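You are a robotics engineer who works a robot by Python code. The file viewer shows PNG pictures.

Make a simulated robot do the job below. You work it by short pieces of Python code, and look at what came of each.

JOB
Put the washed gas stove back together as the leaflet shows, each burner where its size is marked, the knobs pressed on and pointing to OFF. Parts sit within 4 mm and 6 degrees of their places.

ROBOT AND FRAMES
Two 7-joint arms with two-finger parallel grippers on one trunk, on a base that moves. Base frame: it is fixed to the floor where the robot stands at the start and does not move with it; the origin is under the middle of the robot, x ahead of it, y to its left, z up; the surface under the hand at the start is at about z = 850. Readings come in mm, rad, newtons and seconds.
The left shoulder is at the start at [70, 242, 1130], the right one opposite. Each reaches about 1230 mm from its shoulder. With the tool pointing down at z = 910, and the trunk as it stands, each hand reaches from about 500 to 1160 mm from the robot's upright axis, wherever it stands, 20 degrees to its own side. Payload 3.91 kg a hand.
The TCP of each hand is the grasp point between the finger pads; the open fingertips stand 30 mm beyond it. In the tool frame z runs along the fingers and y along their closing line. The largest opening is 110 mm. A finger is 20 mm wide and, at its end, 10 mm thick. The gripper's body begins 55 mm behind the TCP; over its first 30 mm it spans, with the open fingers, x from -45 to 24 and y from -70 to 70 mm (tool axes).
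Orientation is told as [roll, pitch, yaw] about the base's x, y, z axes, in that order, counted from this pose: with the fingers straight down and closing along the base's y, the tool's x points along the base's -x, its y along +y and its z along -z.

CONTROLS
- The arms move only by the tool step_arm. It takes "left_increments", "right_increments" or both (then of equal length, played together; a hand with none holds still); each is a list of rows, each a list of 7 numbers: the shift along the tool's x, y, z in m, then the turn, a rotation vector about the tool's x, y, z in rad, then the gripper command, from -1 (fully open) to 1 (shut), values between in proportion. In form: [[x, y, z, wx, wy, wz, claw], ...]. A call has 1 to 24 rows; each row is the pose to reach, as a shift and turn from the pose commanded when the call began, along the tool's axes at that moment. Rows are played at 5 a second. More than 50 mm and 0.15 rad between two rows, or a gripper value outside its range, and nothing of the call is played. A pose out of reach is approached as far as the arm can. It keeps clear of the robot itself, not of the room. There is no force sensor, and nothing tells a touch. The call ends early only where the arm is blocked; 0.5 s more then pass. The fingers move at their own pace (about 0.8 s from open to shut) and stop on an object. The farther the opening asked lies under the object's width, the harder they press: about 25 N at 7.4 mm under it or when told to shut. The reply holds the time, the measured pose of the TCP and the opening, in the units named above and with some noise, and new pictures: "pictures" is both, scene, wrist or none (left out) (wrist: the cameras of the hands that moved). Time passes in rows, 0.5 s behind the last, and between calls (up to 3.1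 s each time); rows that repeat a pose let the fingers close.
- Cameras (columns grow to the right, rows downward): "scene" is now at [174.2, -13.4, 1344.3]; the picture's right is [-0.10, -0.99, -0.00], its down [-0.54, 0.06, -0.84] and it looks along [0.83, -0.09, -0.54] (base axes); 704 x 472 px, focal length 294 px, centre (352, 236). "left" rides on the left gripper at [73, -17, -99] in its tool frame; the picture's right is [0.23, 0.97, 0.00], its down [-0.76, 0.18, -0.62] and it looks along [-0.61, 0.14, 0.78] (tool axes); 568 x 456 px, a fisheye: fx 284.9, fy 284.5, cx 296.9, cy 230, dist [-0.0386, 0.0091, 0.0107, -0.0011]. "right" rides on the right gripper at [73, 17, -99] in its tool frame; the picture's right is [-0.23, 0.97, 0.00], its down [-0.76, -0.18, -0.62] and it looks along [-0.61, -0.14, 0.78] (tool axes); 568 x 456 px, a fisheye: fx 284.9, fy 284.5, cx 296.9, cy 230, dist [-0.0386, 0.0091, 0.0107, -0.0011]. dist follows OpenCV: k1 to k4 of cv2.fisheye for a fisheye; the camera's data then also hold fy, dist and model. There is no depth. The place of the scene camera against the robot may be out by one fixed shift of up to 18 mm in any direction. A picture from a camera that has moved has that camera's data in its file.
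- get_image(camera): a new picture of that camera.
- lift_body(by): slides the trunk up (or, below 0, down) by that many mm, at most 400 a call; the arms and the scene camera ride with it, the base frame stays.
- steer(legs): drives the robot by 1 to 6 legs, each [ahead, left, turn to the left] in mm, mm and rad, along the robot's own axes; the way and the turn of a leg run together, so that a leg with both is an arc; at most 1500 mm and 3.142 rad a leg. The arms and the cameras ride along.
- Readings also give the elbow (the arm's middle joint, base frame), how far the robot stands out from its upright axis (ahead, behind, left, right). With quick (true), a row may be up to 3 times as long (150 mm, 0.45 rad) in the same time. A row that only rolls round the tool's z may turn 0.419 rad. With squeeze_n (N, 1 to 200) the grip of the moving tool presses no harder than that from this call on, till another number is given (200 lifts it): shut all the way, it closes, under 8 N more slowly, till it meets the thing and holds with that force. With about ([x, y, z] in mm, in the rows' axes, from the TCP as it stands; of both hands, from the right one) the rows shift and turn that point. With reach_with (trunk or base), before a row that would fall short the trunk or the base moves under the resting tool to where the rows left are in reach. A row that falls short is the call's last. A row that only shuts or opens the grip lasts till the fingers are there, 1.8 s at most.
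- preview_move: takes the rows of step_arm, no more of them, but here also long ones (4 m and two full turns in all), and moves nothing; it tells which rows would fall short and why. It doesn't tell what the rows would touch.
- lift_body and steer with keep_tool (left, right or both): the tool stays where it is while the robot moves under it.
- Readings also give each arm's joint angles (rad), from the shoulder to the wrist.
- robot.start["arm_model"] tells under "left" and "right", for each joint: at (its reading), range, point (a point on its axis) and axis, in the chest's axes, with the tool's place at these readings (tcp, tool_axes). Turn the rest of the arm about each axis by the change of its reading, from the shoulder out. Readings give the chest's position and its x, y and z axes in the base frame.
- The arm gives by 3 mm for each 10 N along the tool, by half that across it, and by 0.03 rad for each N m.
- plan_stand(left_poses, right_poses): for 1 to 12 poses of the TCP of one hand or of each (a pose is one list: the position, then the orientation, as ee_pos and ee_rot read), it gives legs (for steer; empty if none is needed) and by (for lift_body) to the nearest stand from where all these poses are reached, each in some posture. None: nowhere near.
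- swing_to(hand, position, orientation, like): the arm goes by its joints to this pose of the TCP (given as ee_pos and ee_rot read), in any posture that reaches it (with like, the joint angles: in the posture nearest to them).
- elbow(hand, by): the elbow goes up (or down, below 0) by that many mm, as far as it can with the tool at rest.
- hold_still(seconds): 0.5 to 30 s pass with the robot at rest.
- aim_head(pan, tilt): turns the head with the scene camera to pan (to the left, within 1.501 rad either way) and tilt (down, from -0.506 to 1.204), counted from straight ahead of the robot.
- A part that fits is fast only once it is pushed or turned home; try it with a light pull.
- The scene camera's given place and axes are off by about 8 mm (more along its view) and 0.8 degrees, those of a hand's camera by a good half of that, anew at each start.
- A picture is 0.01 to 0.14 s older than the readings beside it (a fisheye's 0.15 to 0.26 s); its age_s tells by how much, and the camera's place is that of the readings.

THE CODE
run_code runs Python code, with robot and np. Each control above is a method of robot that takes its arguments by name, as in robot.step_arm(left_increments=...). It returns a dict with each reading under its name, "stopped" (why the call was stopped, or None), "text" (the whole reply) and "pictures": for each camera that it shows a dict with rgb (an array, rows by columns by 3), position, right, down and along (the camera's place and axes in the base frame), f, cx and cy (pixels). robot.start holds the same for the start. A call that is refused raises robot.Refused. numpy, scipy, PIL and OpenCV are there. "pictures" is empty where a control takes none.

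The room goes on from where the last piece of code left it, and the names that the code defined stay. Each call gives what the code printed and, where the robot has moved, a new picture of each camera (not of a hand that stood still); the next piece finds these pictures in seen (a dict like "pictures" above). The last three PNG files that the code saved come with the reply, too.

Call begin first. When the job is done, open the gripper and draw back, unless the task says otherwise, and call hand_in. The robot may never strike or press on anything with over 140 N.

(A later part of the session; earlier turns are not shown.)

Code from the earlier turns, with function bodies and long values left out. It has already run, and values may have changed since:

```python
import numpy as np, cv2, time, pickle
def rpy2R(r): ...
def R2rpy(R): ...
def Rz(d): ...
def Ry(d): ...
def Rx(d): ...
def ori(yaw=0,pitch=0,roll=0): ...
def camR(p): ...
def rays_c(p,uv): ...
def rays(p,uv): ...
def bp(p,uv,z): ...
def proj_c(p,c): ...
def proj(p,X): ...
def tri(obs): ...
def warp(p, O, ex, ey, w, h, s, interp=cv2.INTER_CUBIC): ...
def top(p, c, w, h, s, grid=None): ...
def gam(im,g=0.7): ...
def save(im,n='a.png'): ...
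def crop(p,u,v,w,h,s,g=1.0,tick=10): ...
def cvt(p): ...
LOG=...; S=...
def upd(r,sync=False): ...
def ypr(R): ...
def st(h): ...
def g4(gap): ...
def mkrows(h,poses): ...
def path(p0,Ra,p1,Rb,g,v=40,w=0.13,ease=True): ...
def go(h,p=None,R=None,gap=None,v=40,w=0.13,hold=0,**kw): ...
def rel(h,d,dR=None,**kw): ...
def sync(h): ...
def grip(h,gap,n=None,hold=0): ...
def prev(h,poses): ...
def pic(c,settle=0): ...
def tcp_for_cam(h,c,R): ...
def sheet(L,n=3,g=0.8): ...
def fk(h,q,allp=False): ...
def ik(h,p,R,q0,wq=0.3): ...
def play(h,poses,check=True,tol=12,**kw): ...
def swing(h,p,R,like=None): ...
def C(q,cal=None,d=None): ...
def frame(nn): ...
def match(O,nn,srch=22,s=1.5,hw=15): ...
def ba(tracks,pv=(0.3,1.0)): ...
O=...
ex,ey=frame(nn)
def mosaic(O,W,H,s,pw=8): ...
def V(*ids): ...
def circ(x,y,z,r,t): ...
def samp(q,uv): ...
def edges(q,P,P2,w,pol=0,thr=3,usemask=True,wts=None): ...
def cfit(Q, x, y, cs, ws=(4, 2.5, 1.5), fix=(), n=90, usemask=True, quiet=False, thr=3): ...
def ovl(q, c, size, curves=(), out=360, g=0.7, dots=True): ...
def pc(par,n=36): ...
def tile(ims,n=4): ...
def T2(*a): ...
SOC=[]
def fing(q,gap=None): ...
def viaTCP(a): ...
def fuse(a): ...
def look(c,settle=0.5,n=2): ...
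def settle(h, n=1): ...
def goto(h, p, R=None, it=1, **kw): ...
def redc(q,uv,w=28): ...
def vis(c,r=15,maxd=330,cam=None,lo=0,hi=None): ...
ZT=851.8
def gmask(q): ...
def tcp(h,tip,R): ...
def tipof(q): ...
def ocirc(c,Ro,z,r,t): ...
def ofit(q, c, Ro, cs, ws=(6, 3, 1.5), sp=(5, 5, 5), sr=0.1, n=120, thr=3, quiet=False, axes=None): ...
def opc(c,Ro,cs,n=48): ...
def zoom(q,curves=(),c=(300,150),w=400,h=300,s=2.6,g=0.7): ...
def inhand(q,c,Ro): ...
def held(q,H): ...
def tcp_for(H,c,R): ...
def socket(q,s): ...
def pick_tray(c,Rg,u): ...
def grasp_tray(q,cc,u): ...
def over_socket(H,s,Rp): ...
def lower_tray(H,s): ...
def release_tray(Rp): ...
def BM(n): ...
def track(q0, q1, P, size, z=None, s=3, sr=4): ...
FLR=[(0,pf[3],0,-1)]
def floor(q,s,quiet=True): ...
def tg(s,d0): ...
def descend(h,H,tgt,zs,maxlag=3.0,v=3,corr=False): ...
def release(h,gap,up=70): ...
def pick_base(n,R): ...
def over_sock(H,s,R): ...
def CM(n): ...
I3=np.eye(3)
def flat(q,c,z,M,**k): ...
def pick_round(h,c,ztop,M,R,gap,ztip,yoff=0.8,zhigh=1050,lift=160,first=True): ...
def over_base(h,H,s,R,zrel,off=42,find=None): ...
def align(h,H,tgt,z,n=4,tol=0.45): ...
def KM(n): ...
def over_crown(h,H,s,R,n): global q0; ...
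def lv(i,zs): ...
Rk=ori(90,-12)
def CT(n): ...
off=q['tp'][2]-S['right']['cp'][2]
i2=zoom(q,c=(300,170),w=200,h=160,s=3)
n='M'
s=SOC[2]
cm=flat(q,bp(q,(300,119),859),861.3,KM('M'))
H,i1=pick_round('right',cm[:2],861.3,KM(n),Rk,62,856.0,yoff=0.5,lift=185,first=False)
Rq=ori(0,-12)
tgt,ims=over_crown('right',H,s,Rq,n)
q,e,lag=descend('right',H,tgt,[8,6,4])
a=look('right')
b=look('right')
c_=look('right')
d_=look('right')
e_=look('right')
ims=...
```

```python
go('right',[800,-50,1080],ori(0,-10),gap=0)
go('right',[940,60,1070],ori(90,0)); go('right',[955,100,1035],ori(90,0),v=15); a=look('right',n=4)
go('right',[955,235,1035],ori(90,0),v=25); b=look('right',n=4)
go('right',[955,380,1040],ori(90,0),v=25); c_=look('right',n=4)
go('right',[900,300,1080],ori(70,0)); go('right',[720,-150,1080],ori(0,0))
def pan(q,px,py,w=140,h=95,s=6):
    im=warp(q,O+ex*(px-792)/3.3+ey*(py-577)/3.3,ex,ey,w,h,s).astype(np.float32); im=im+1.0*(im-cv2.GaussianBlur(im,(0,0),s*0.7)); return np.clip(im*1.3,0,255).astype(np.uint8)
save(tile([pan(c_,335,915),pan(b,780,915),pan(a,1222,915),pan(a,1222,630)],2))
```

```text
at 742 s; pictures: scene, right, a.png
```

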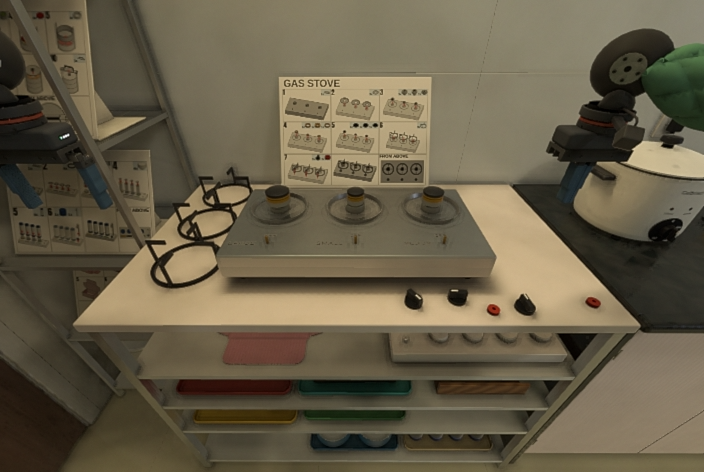

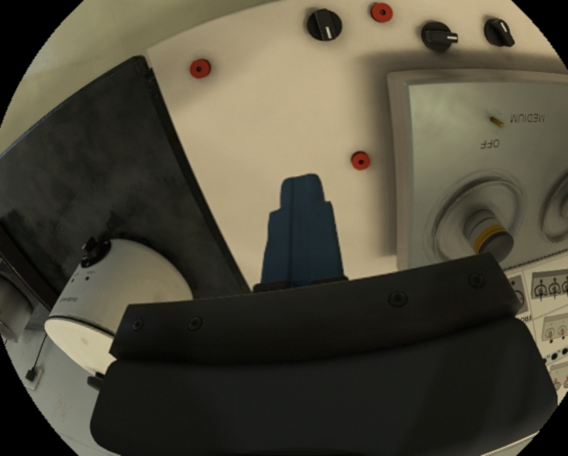

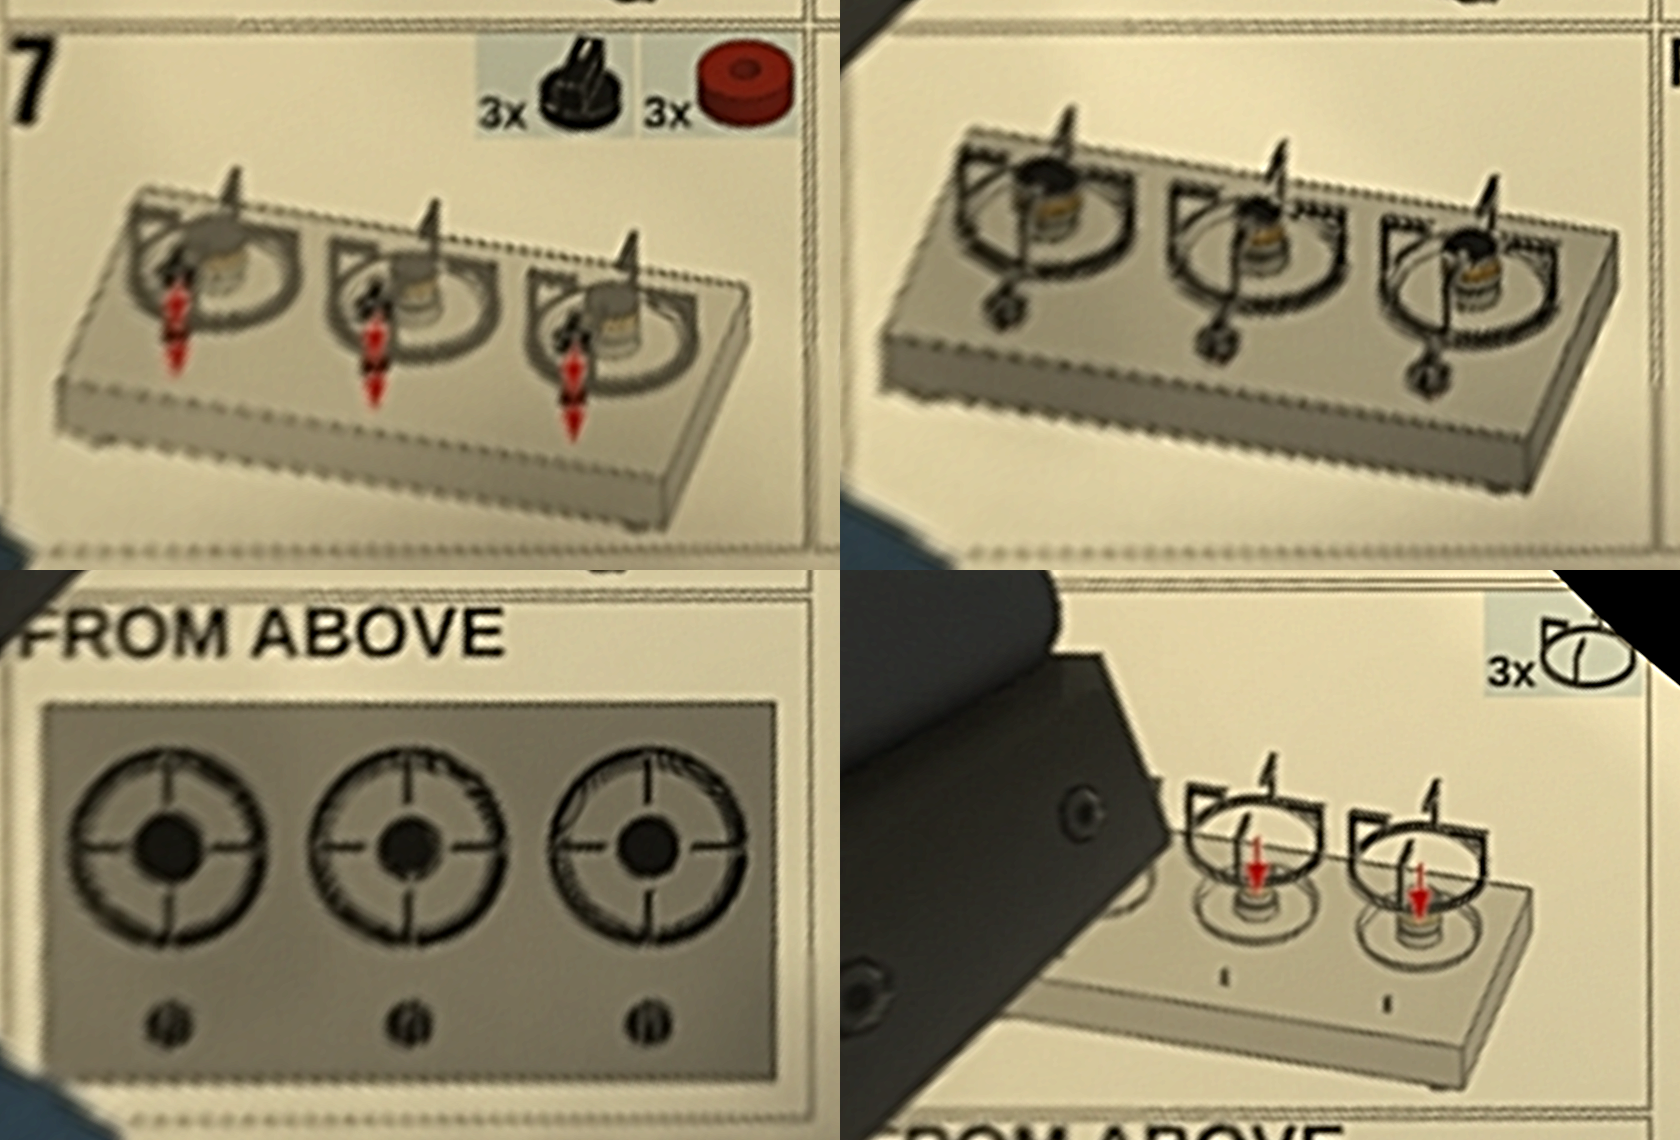

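```python
Ru=ori(-90,0)
go('left',[770,600,1030],Ru,gap=24); a=look('left'); st('left')
go('left',[770,640,1000],ori(-90,-20)); b=look('left')
go('left',[770,575,990],Ru); c_=look('left')
c1=bp(C(LOG[38]),(306,72),856); c2=bp(C(LOG[39]),(314,85),856); c3=bp(C(LOG[40]),(347,131),856); print(c1,c2,c3)
SUP=[]
for c,Q in((c1,[a,b,c_]+V(36,38,11)),(c2,V(38,39,41,5)),(c3,V(39,40,41))):
    SUP.append(cfit(Q,c[0],c[1],[(858,79,-1,1),(852,79,1,1),(858,71,1,-1),(852,71,-1,-1)],ws=(6,4,2.5,1.5),n=120))
s1=SUP[0]
save(tile([gam(top(q,[s1[0],s1[1],920],200,200,4,20)) for q in(a,b)],2))
```

```text
left p [ 769.8  601.3 1029.9] ypr [-90.    0.3  -0.1] gap 24.2 p-cmd [-0.2  1.3 -0.1] rot-cmd [ 0.3  0.1 -0. ] q [ 1.73  1.13 -1.57  1.96  1.68 -1.68 -0.74] elb [ 401.  943. 1171.] t 746.6
[761.45 638.8  856.  ] [927.66 657.02 856.  ] [1093.63  654.87  856.  ]
xy [760.15 637.22] z,r [[859.05, 79.46], [849.39, 79.33], [857.79, 71.51], [851.52, 71.34]] med 0.19 n 1099
xy [931.21 658.67] z,r [[857.38, 79.84], [849.04, 79.06], [857.56, 71.31], [849.94, 71.85]] med 0.18 n 852
xy [1098.7   659.03] z,r [[858.29, 79.48], [850.82, 79.05], [859.0, 71.29], [851.0, 71.59]] med 0.13 n 627
at 752 s; pictures: scene, left, a.png
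```

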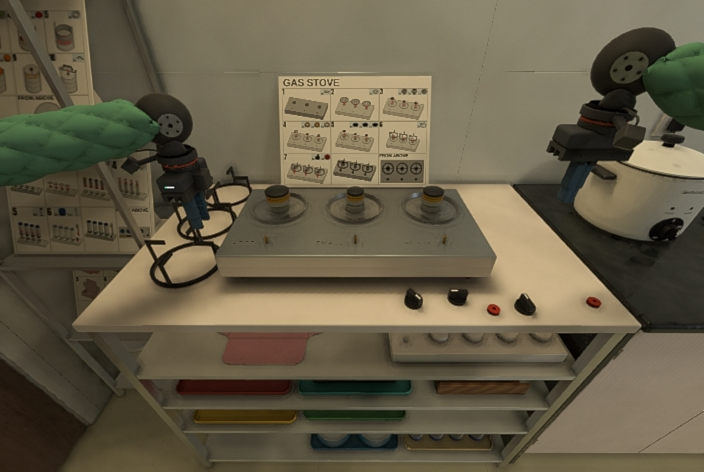

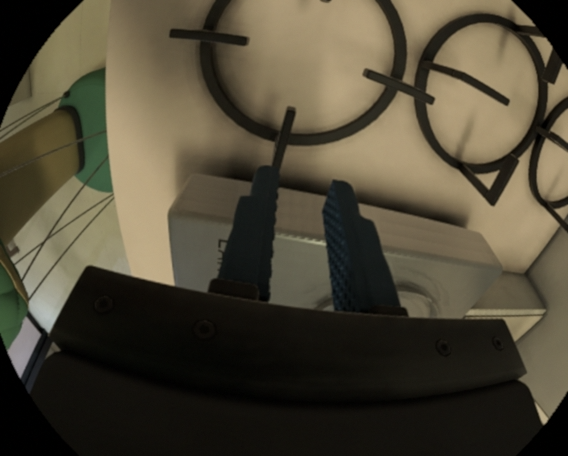

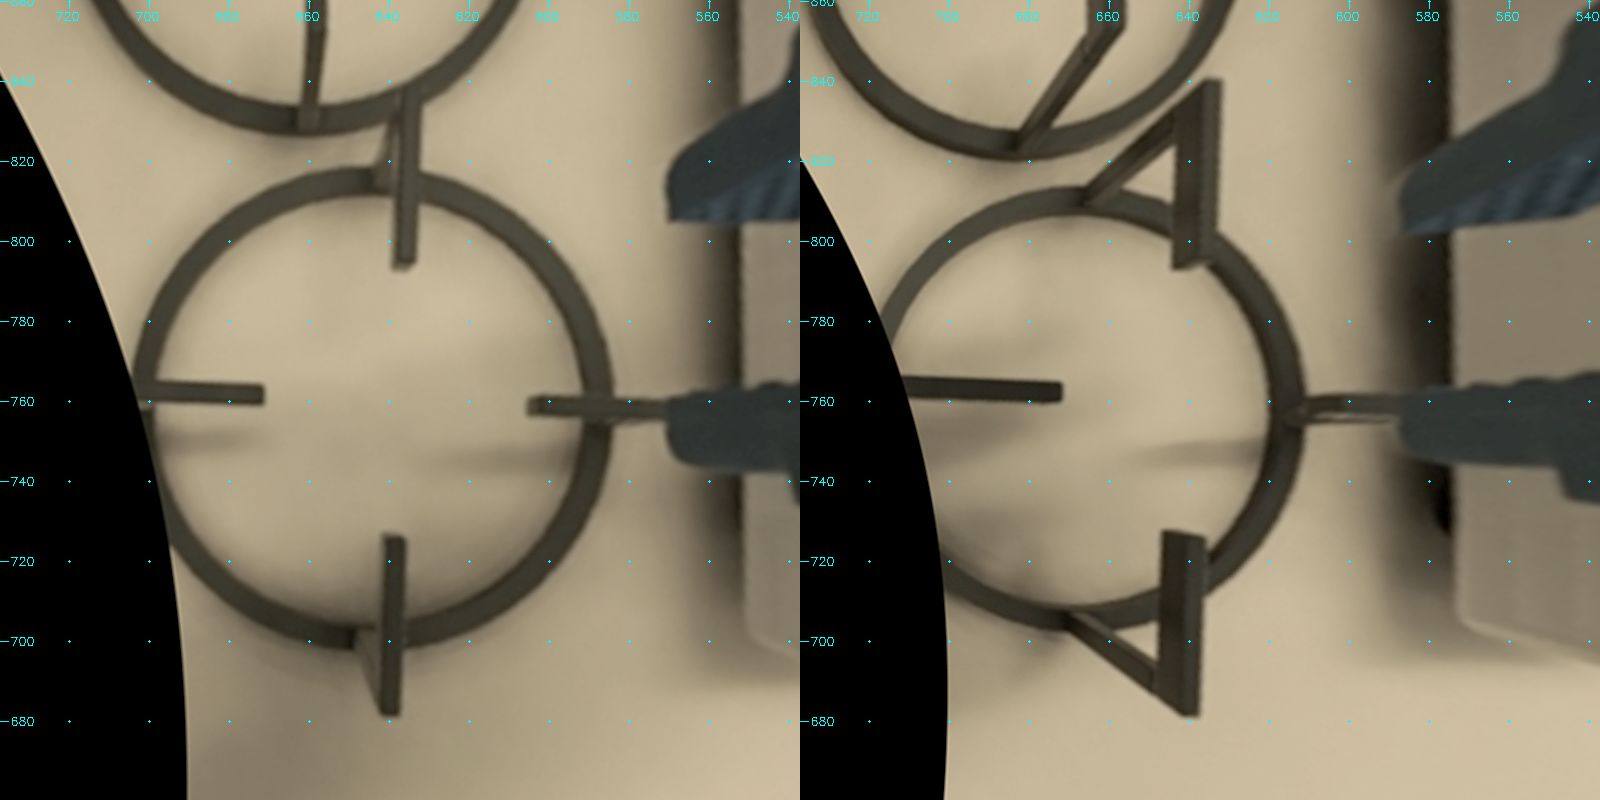

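```python
SM=[(7,79.4,-1,1),(0,79.3,1,1),(7,71.4,1,-1),(0,71.4,-1,-1)]
def pick_sup(c,ang):
    h='left'; R=ori(-90+ang,0); u=-R[:,0]   # u: from centre to the gripped arm
    p=np.array([c[0],c[1],0])+68*u
    go(h,p+[0,0,1010],R,gap=24); go(h,p+[0,0,965],R,v=20)
    q=look(h); cc=flat(q,c,ZT,SM,n=180); assert np.linalg.norm(cc[:2]-c[:2])<3
    rel(h,cc*[1,1,0]+68*u-R[:,1]*0.8+[0,0,885]-tipof(q),v=10)
    grip(h,0,hold=3)
    q=look(h); c2=flat(q,cc,ZT,SM,n=180); H=inhand(q,c2,I3); print('gap',q['gap'],H[0])
    rel(h,[0,0,15],v=4)
    q=look(h); c3,R3=ofit(q,*held(q,H),SM,sp=(3,3,3),sr=0.05,ws=(5,3,1.5),n=180); print('gap',q['gap'],inhand(q,c3,R3)[0])
    return H,q,c3,R3
H,q,c3,R3=pick_sup(SUP[0],-2.0)
save(zoom(q,opc(c3,R3,SM),c=(300,130),w=400,h=260,s=3))
```

```text
c [760.69 637.21 851.96] axis [-0.0, -0.0, 1.0] tilt 0.0 med 0.28 n 224
c [759.86 637.07 851.84] axis [-0.0, 0.0, 1.0] tilt 0.0 med 0.34 n 192
gap 5.9 [67.57  0.58 61.75]
c [759.74 637.29 867.12] axis [-0.003, 0.04, 0.999] tilt 2.3 med 0.32 n 189
gap 5.9 [69.17  0.31 61.9 ]
at 760 s; pictures: scene, left, a.png
```

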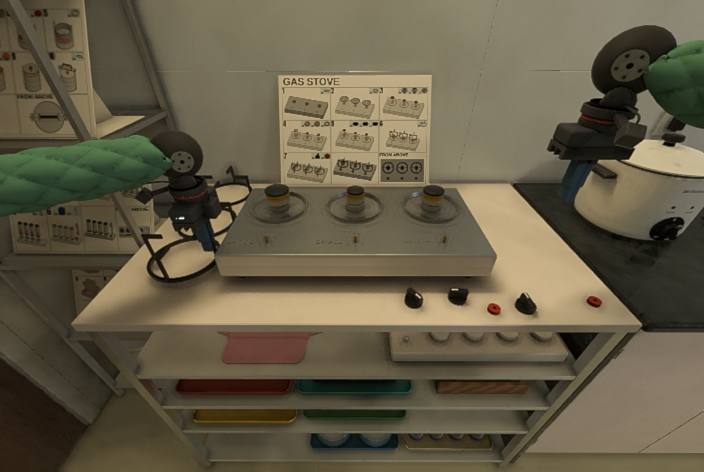

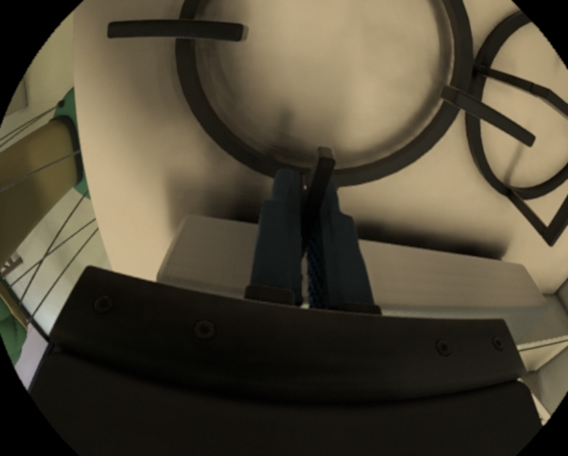

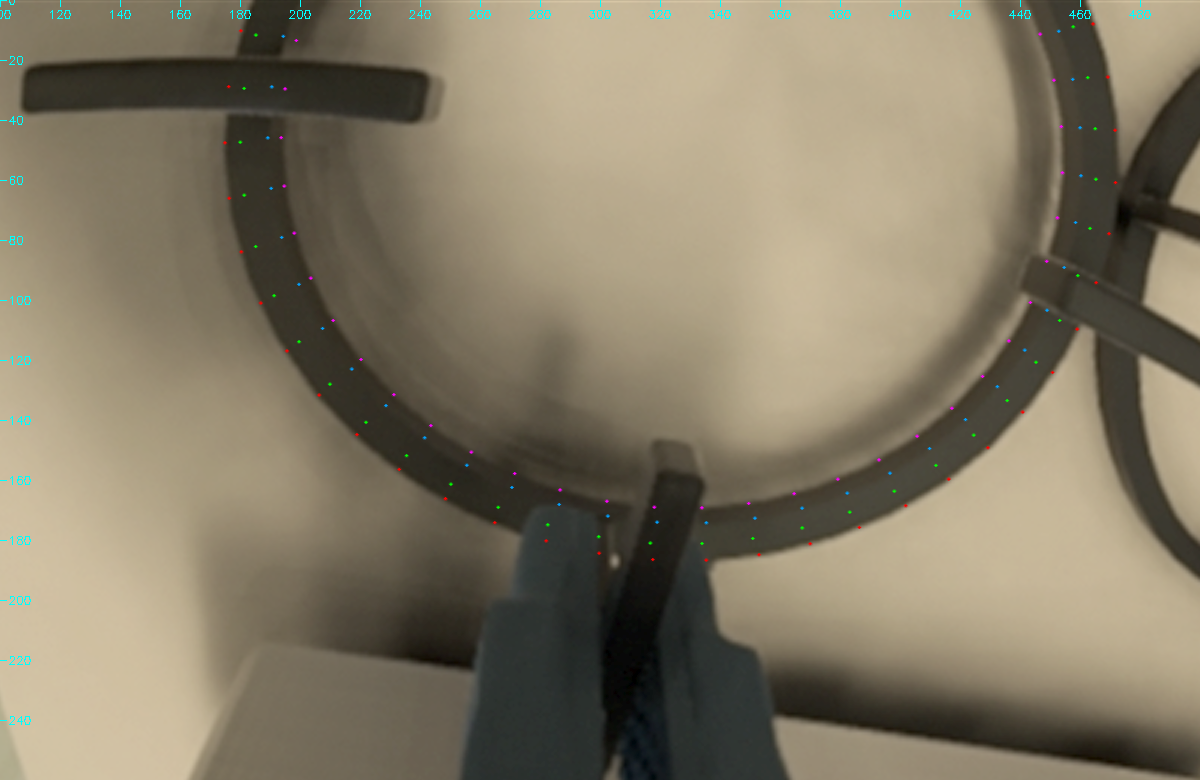

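```python
def slip(q,H): 
    c,Ro=held(q,H); c3,R3=ofit(q,c,Ro,SM,sp=(3,3,0.2),sr=0.001,ws=(3,1.5),n=180,quiet=True); print('slip',(c3-c).round(2),'gap',q['gap'])
slip(q,H)
rel('left',[-15,0,60],v=12); rel('left',[0,0,100],v=20)
Rb=ori(0,0)
go('left',tcp_for(H,[780,500,1030],Rb),Rb,v=25,w=0.1)
s=SOC[2]
go('left',tcp_for(H,[s[0],s[1],1030],Rb),Rb,v=25); st('left')
q=look('left'); slip(q,H)
f=floor(q,s,False); c,Ro=held(q,H); print(c-f,ypr(q['tR']))
save(zoom(q,opc(c,Ro,SM)+opc(f,I3,FLR),c=(300,130),w=400,h=260,s=3))
```

```text
slip [-0.11  0.38 -0.04] gap 5.9
left p [ 944.6   50.  1090.1] ypr [ 0.1 -0.2  0.3] gap 5.9 p-cmd [ 1.4  1.7 -1.7] rot-cmd [ 0.3 -0.2  0.1] q [ 1.81  0.08 -1.62  1.16  1.79 -1.63  1.08] elb [ 664.  476. 1250.] t 773.7
slip [-0.23  0.15 -0.03] gap 5.9
c [874.3   49.5  937.85] axis [-0.0, 0.0, 1.0] tilt 0.0 med 0.12 n 109
[ 2.76  0.64 90.57] [ 0.12 -0.1   0.32]
at 774 s; pictures: scene, left, a.png
```

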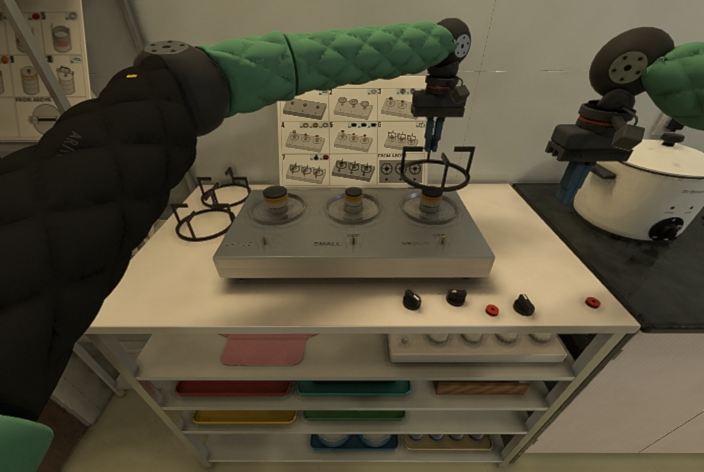

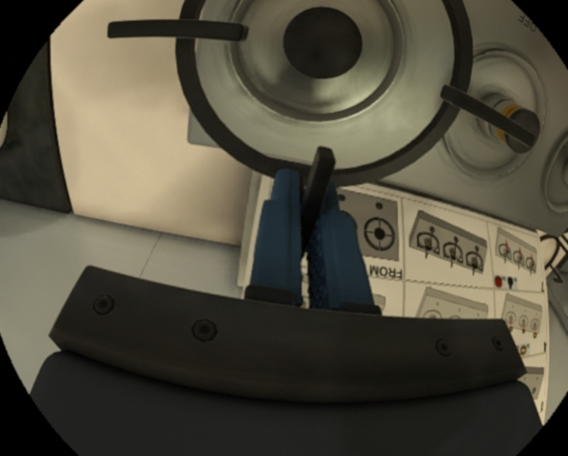

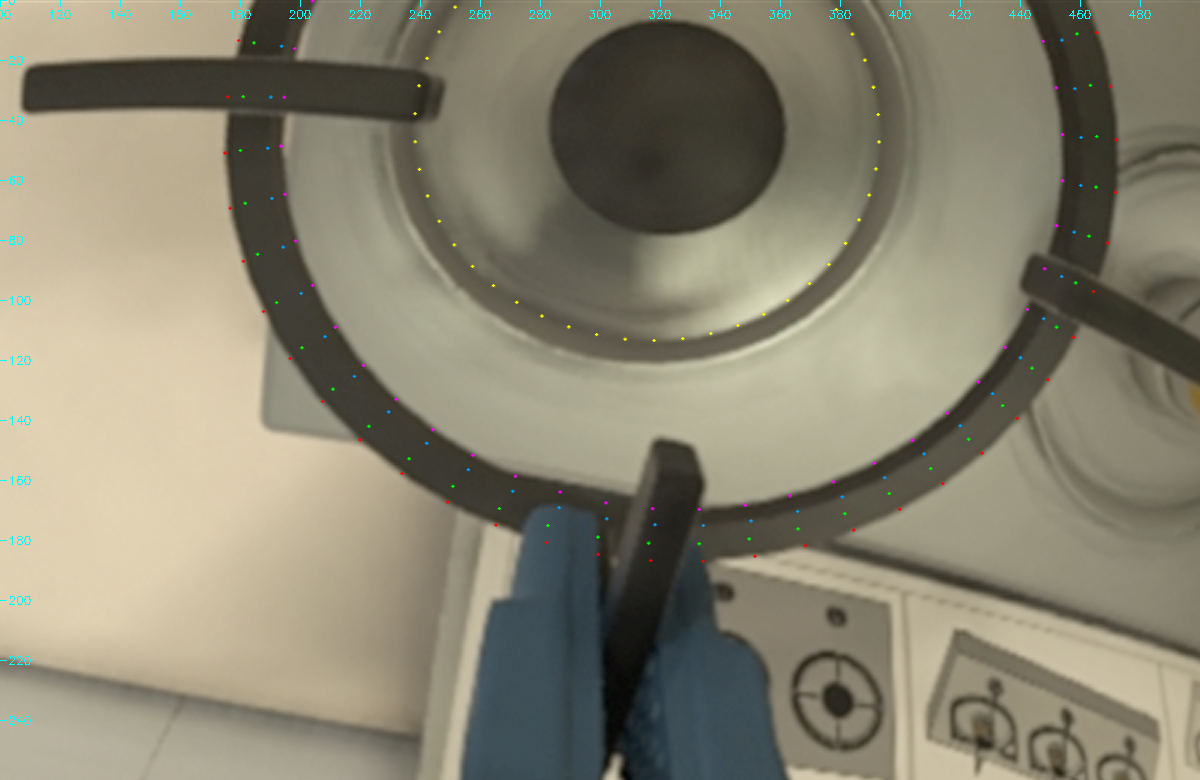

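```python
def place_sup(H,s):
    h='left'; tgt=lambda q:np.r_[floor(q,s)[:2],936]
    q=look(h); c,_=held(q,H); t_=tgt(q); rel(h,t_-c+[0,0,30],v=12)
    q,c,Ro,t_=align(h,H,tgt,16,n=4,tol=0.6); slip(q,H); i1=zoom(q,opc(c,Ro,SM)+opc(t_+[0,0,2],I3,FLR),c=(310,110),w=340,h=220,s=2.4)
    q,e,lag=descend(h,H,tgt,[9,2,-1.8]); slip(q,H); st(h)
    return e,[i1,zoom(q,c=(310,110),w=340,h=220,s=2.4)]
e,ims=place_sup(H,s); save(tile(ims,2))
```

```text
align e [ -2.24  -2.75 -13.21] tilt 0.5
 align e [2.36 1.15 0.53] tilt 0.5
 align e [0.25 1.49 0.55] tilt 0.5
 align e [-0.22 -0.4  -0.15] tilt 0.5
slip [-0.39  0.11  0.  ] gap 5.9
 want 9.0 rel [0.23 0.79 9.2 ] lag 0.2 gap 5.9 tilt 0.5
 want 2.0 rel [0.37 0.49 1.79] lag -0.2 gap 5.9 tilt 0.5
 want -1.8 rel [-0.46 -0.15  1.57] lag 3.4 gap 5.9 tilt 0.1
slip [ 0.04 -0.02  0.19] gap 5.9
left p [942.3  50.  999. ] ypr [0.1 0.2 0.1] gap 5.9 p-cmd [1.7 3.  0.2] rot-cmd [0.1 0.2 0.1] q [ 1.73  0.09 -1.67  1.21  1.74 -1.54  1.11] elb [ 675.  486. 1202.] t 786.3
at 786 s; pictures: scene, left, a.png
```

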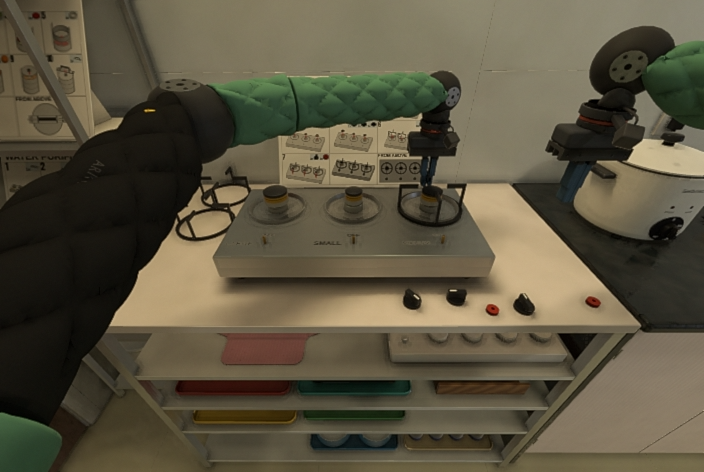

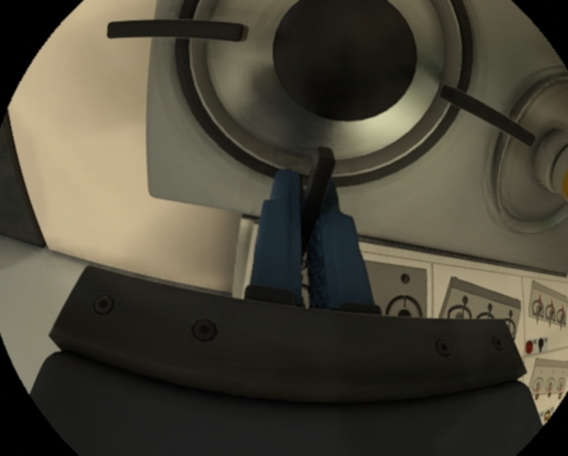

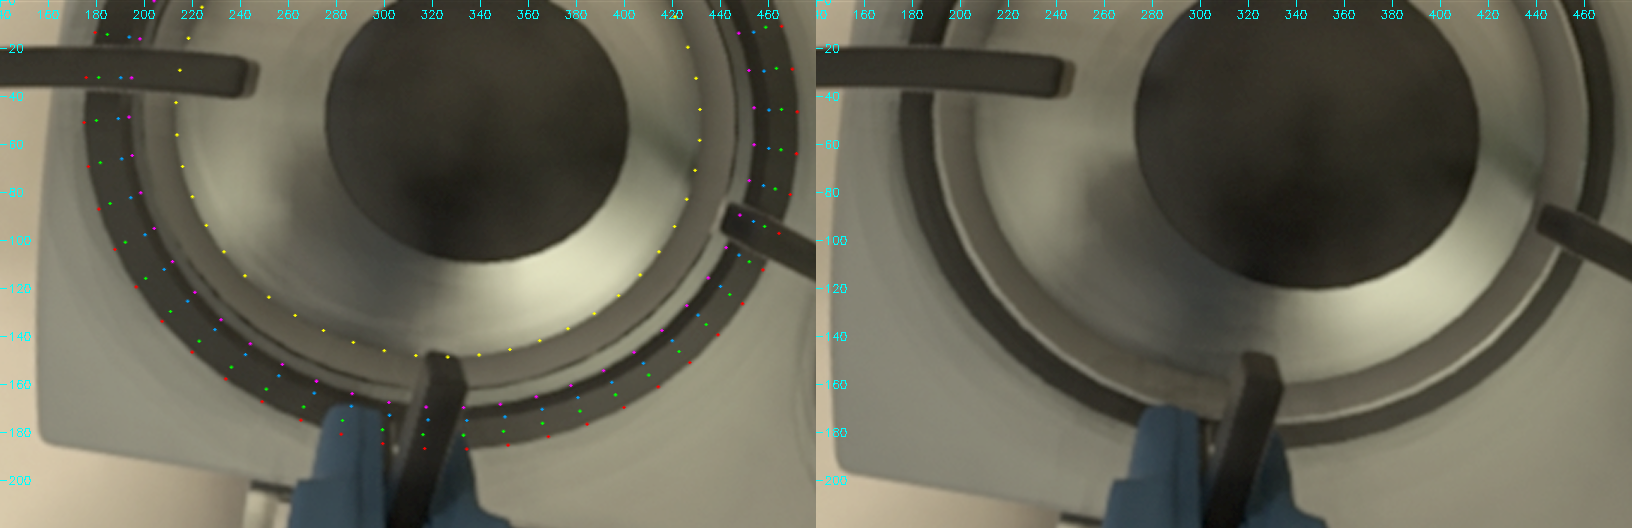

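```python
def rel_sup():
    rel('left',[0,0,2]); grip('left',24,hold=2); rel('left',[0,0,45],v=10); rel('left',[0,0,60],v=25)
rel_sup()
go('left',[850,49,1110],ori(0,0),gap=110); a=look('left'); ofit(a,[s[0],s[1],936.5],I3,SM[:3],sp=(3,3,3),sr=0.03,ws=(3,1.5),n=180)
go('left',[850,450,1110],ori(-45,0),gap=24)
go('left',[931,620,1050],Ru); b=look('left')
save(tile([gam(top(a,[s[0],s[1],1005.5],200,200,4,20)),gam(top(b,[*SUP[1][:2],921],200,200,4,20))],2))
```

```text
c [874.34  48.75 937.23] axis [0.014, 0.009, 1.0] tilt 1.0 med 0.15 n 173
at 799 s; pictures: scene, left, a.png
```

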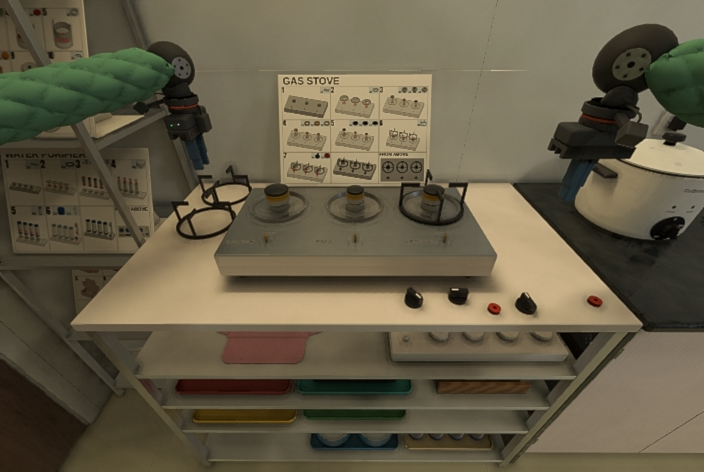

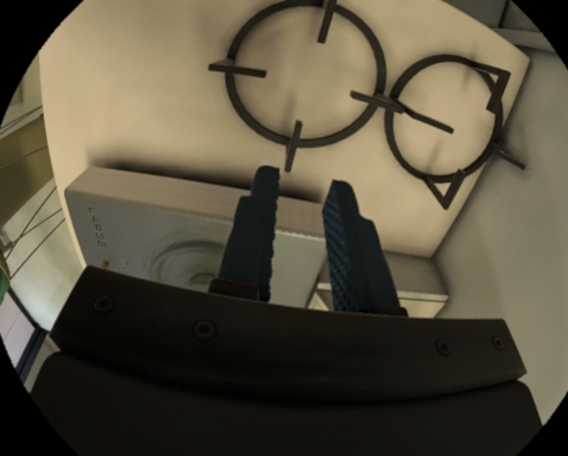

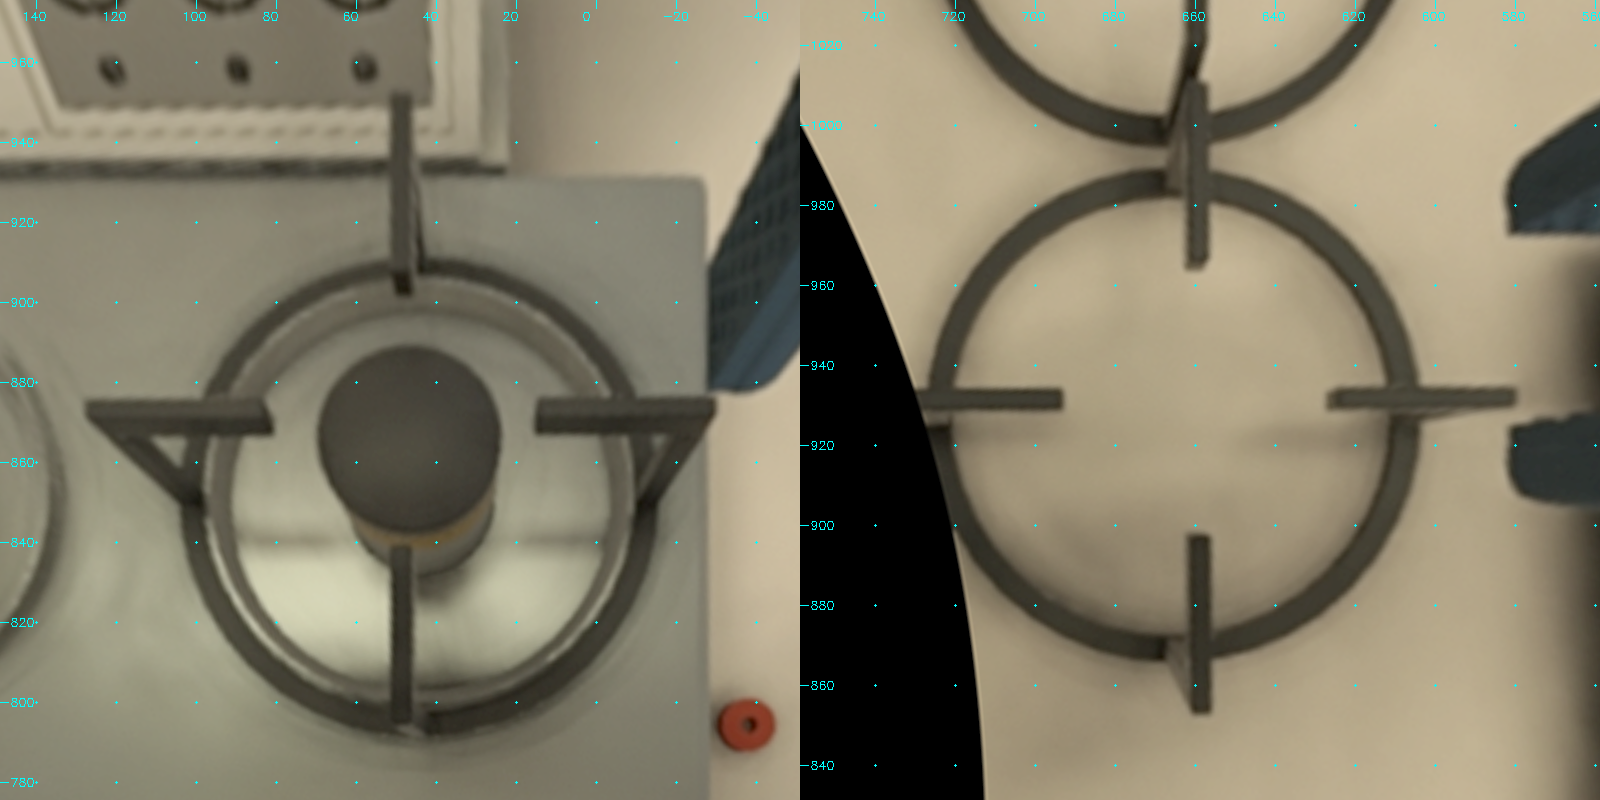

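```python
H,q,c3,R3=pick_sup(SUP[1],0.3); slip(q,H)
rel('left',[-30,0,30],v=10); rel('left',[-30,0,135],v=20)
go('left',tcp_for(H,[820,540,1035],Rb),Rb,v=25,w=0.1)
s=SOC[1]
go('left',tcp_for(H,[s[0],s[1],1030],Rb),Rb,v=25)
q=look('left'); slip(q,H)
e,ims=place_sup(H,s); save(tile(ims,2))
```

```text
c [931.48 658.08 851.94] axis [-0.0, -0.0, 1.0] tilt 0.0 med 0.29 n 227
c [931.8  658.76 851.95] axis [-0.0, 0.0, 1.0] tilt 0.0 med 0.37 n 197
gap 5.7 [68.15  1.03 62.73]
c [932.47 659.22 866.92] axis [0.015, 0.038, 0.999] tilt 2.3 med 0.33 n 190
gap 5.7 [69.26  0.94 62.16]
slip [-0.4  -0.26  0.03] gap 5.7
slip [ 0.47 -0.23  0.03] gap 5.7
 align e [ -3.64  -1.83 -13.81] tilt 0.5
 align e [2.91 1.58 0.05] tilt 0.5
 align e [0.66 0.56 0.14] tilt 0.6
 align e [0.62 0.52 0.14] tilt 0.6
slip [ 0.33 -0.35  0.03] gap 5.7
 want 9.0 rel [-0.52 -0.54  9.56] lag 0.6 gap 5.7 tilt 0.5
 want 2.0 rel [-0.14  0.25  2.45] lag 0.5 gap 5.7 tilt 0.5
 want -1.8 rel [-0.21 -0.14  0.5 ] lag 2.3 gap 5.7 tilt 0.1
slip [ 0.94 -0.44  0.22] gap 5.7
left p [943.1 240.4 999.5] ypr [0.4 0.3 0.1] gap 5.7 p-cmd [1.1 2.8 0.9] rot-cmd [0.1 0.3 0.4] q [ 1.71  0.41 -1.64  1.45  1.69 -1.57  1.03] elb [ 643.  652. 1194.] t 833.4
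at 833 s; pictures: scene, left, a.png
```

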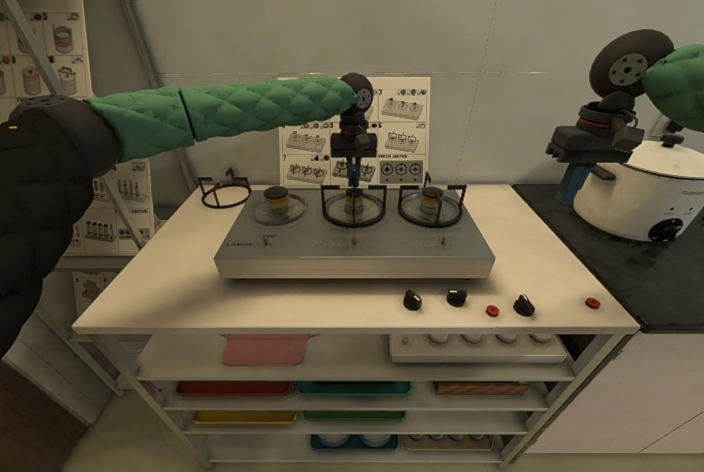

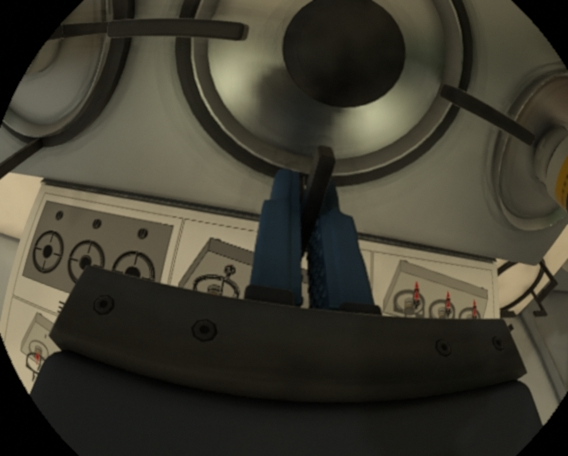

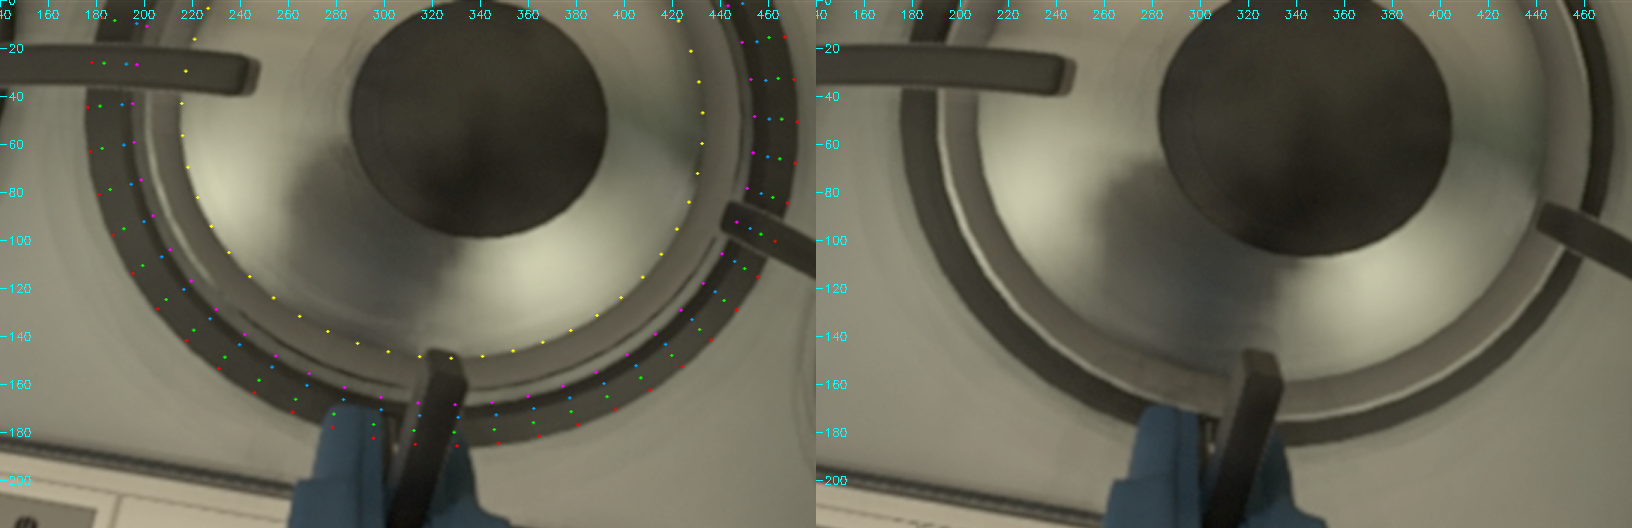

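```python
rel_sup()
go('left',[850,239,1110],ori(0,0),gap=110); a=look('left'); ofit(a,[s[0],s[1],936.5],I3,SM[:3],sp=(3,3,3),sr=0.03,ws=(3,1.5),n=180)
go('left',[880,560,1110],ori(-60,0),gap=24)
go('left',[1095,620,1050],Ru); b=look('left'); st('left')
save(tile([gam(top(a,[s[0],s[1],1005.5],200,200,4,20)),gam(top(b,[*SUP[2][:2],921],200,200,4,20))],2))
```

```text
c [876.45 239.56 937.9 ] axis [0.015, 0.012, 1.0] tilt 1.1 med 0.17 n 172
left p [1096.   621.  1051.1] ypr [-89.6   0.6   0. ] gap 24.1 p-cmd [1.  1.  1.1] rot-cmd [0.6 0.  0.4] q [ 1.71  0.6  -1.57  0.92  1.61 -1.7  -1.24] elb [ 600.  742. 1186.] t 845.7
at 846 s; pictures: scene, left, a.png
```

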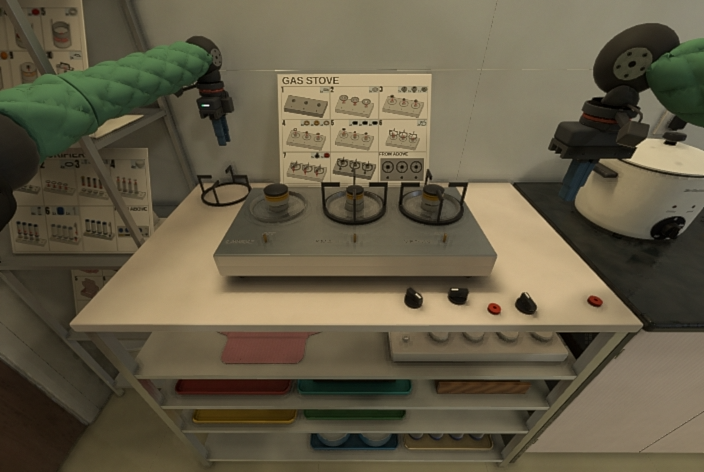

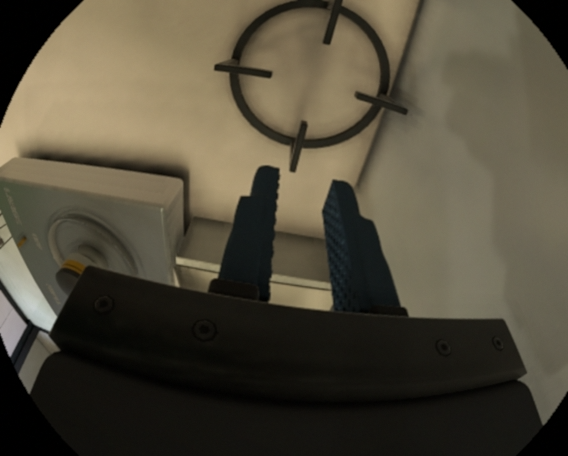

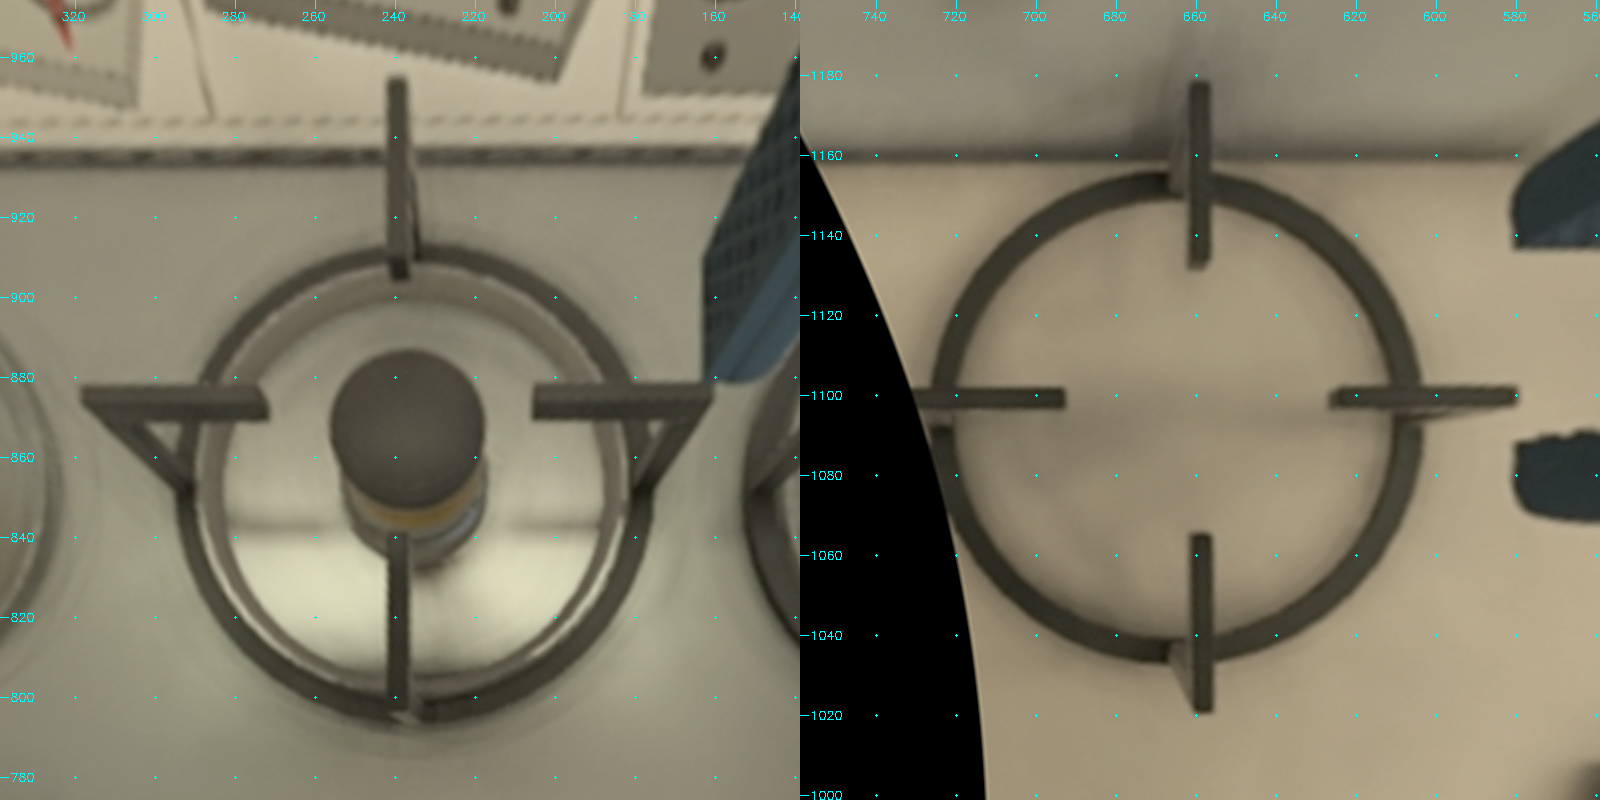

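```python
H,q,c3,R3=pick_sup(SUP[2],0.3); slip(q,H)
rel('left',[-50,0,30],v=12); rel('left',[-170,0,135],v=25)
go('left',tcp_for(H,[830,590,1035],Rb),Rb,v=25,w=0.1)
s=SOC[0]
go('left',tcp_for(H,[s[0],s[1],1030],Rb),Rb,v=25)
q=look('left'); slip(q,H)
e,ims=place_sup(H,s); save(tile(ims,2))
```

```text
c [1100.79  658.71  851.93] axis [-0.0, -0.0, 1.0] tilt 0.0 med 0.26 n 229
c [1099.61  659.82  851.86] axis [-0.0, 0.0, 1.0] tilt 0.0 med 0.37 n 193
gap 5.8 [66.94  0.63 61.59]
c [1099.71  660.39  867.28] axis [0.005, 0.025, 1.0] tilt 1.5 med 0.27 n 167
gap 5.8 [67.78  0.8  60.84]
slip [ 0.33 -0.23  0.15] gap 5.8
slip [ 0.48  0.26 -0.01] gap 5.8
 align e [ -1.14  -1.23 -14.72] tilt 0.9
 align e [0.26 1.19 0.13] tilt 0.9
 align e [ 0.47 -0.07 -0.51] tilt 1.0
slip [ 0.27 -0.11 -0.01] gap 5.8
 want 9.0 rel [-1.07 -0.29  9.23] lag 0.2 gap 5.8 tilt 1.0
 want 2.0 rel [-0.9  -0.16  2.64] lag 0.6 gap 5.8 tilt 0.8
 want -1.8 rel [-0.94 -0.28  0.1 ] lag 1.9 gap 5.8 tilt 0.4
slip [ 0.45 -0.21  0.21] gap 5.8
left p [939.5 429.1 998. ] ypr [ 0.1  0.2 -0. ] gap 5.8 p-cmd [-0.2  2.7  1.9] rot-cmd [-0.   0.2  0.1] q [ 1.61  0.69 -1.52  1.56  1.6  -1.64  0.87] elb [ 577.  787. 1157.] t 878.1
at 878 s; pictures: scene, left, a.png
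```

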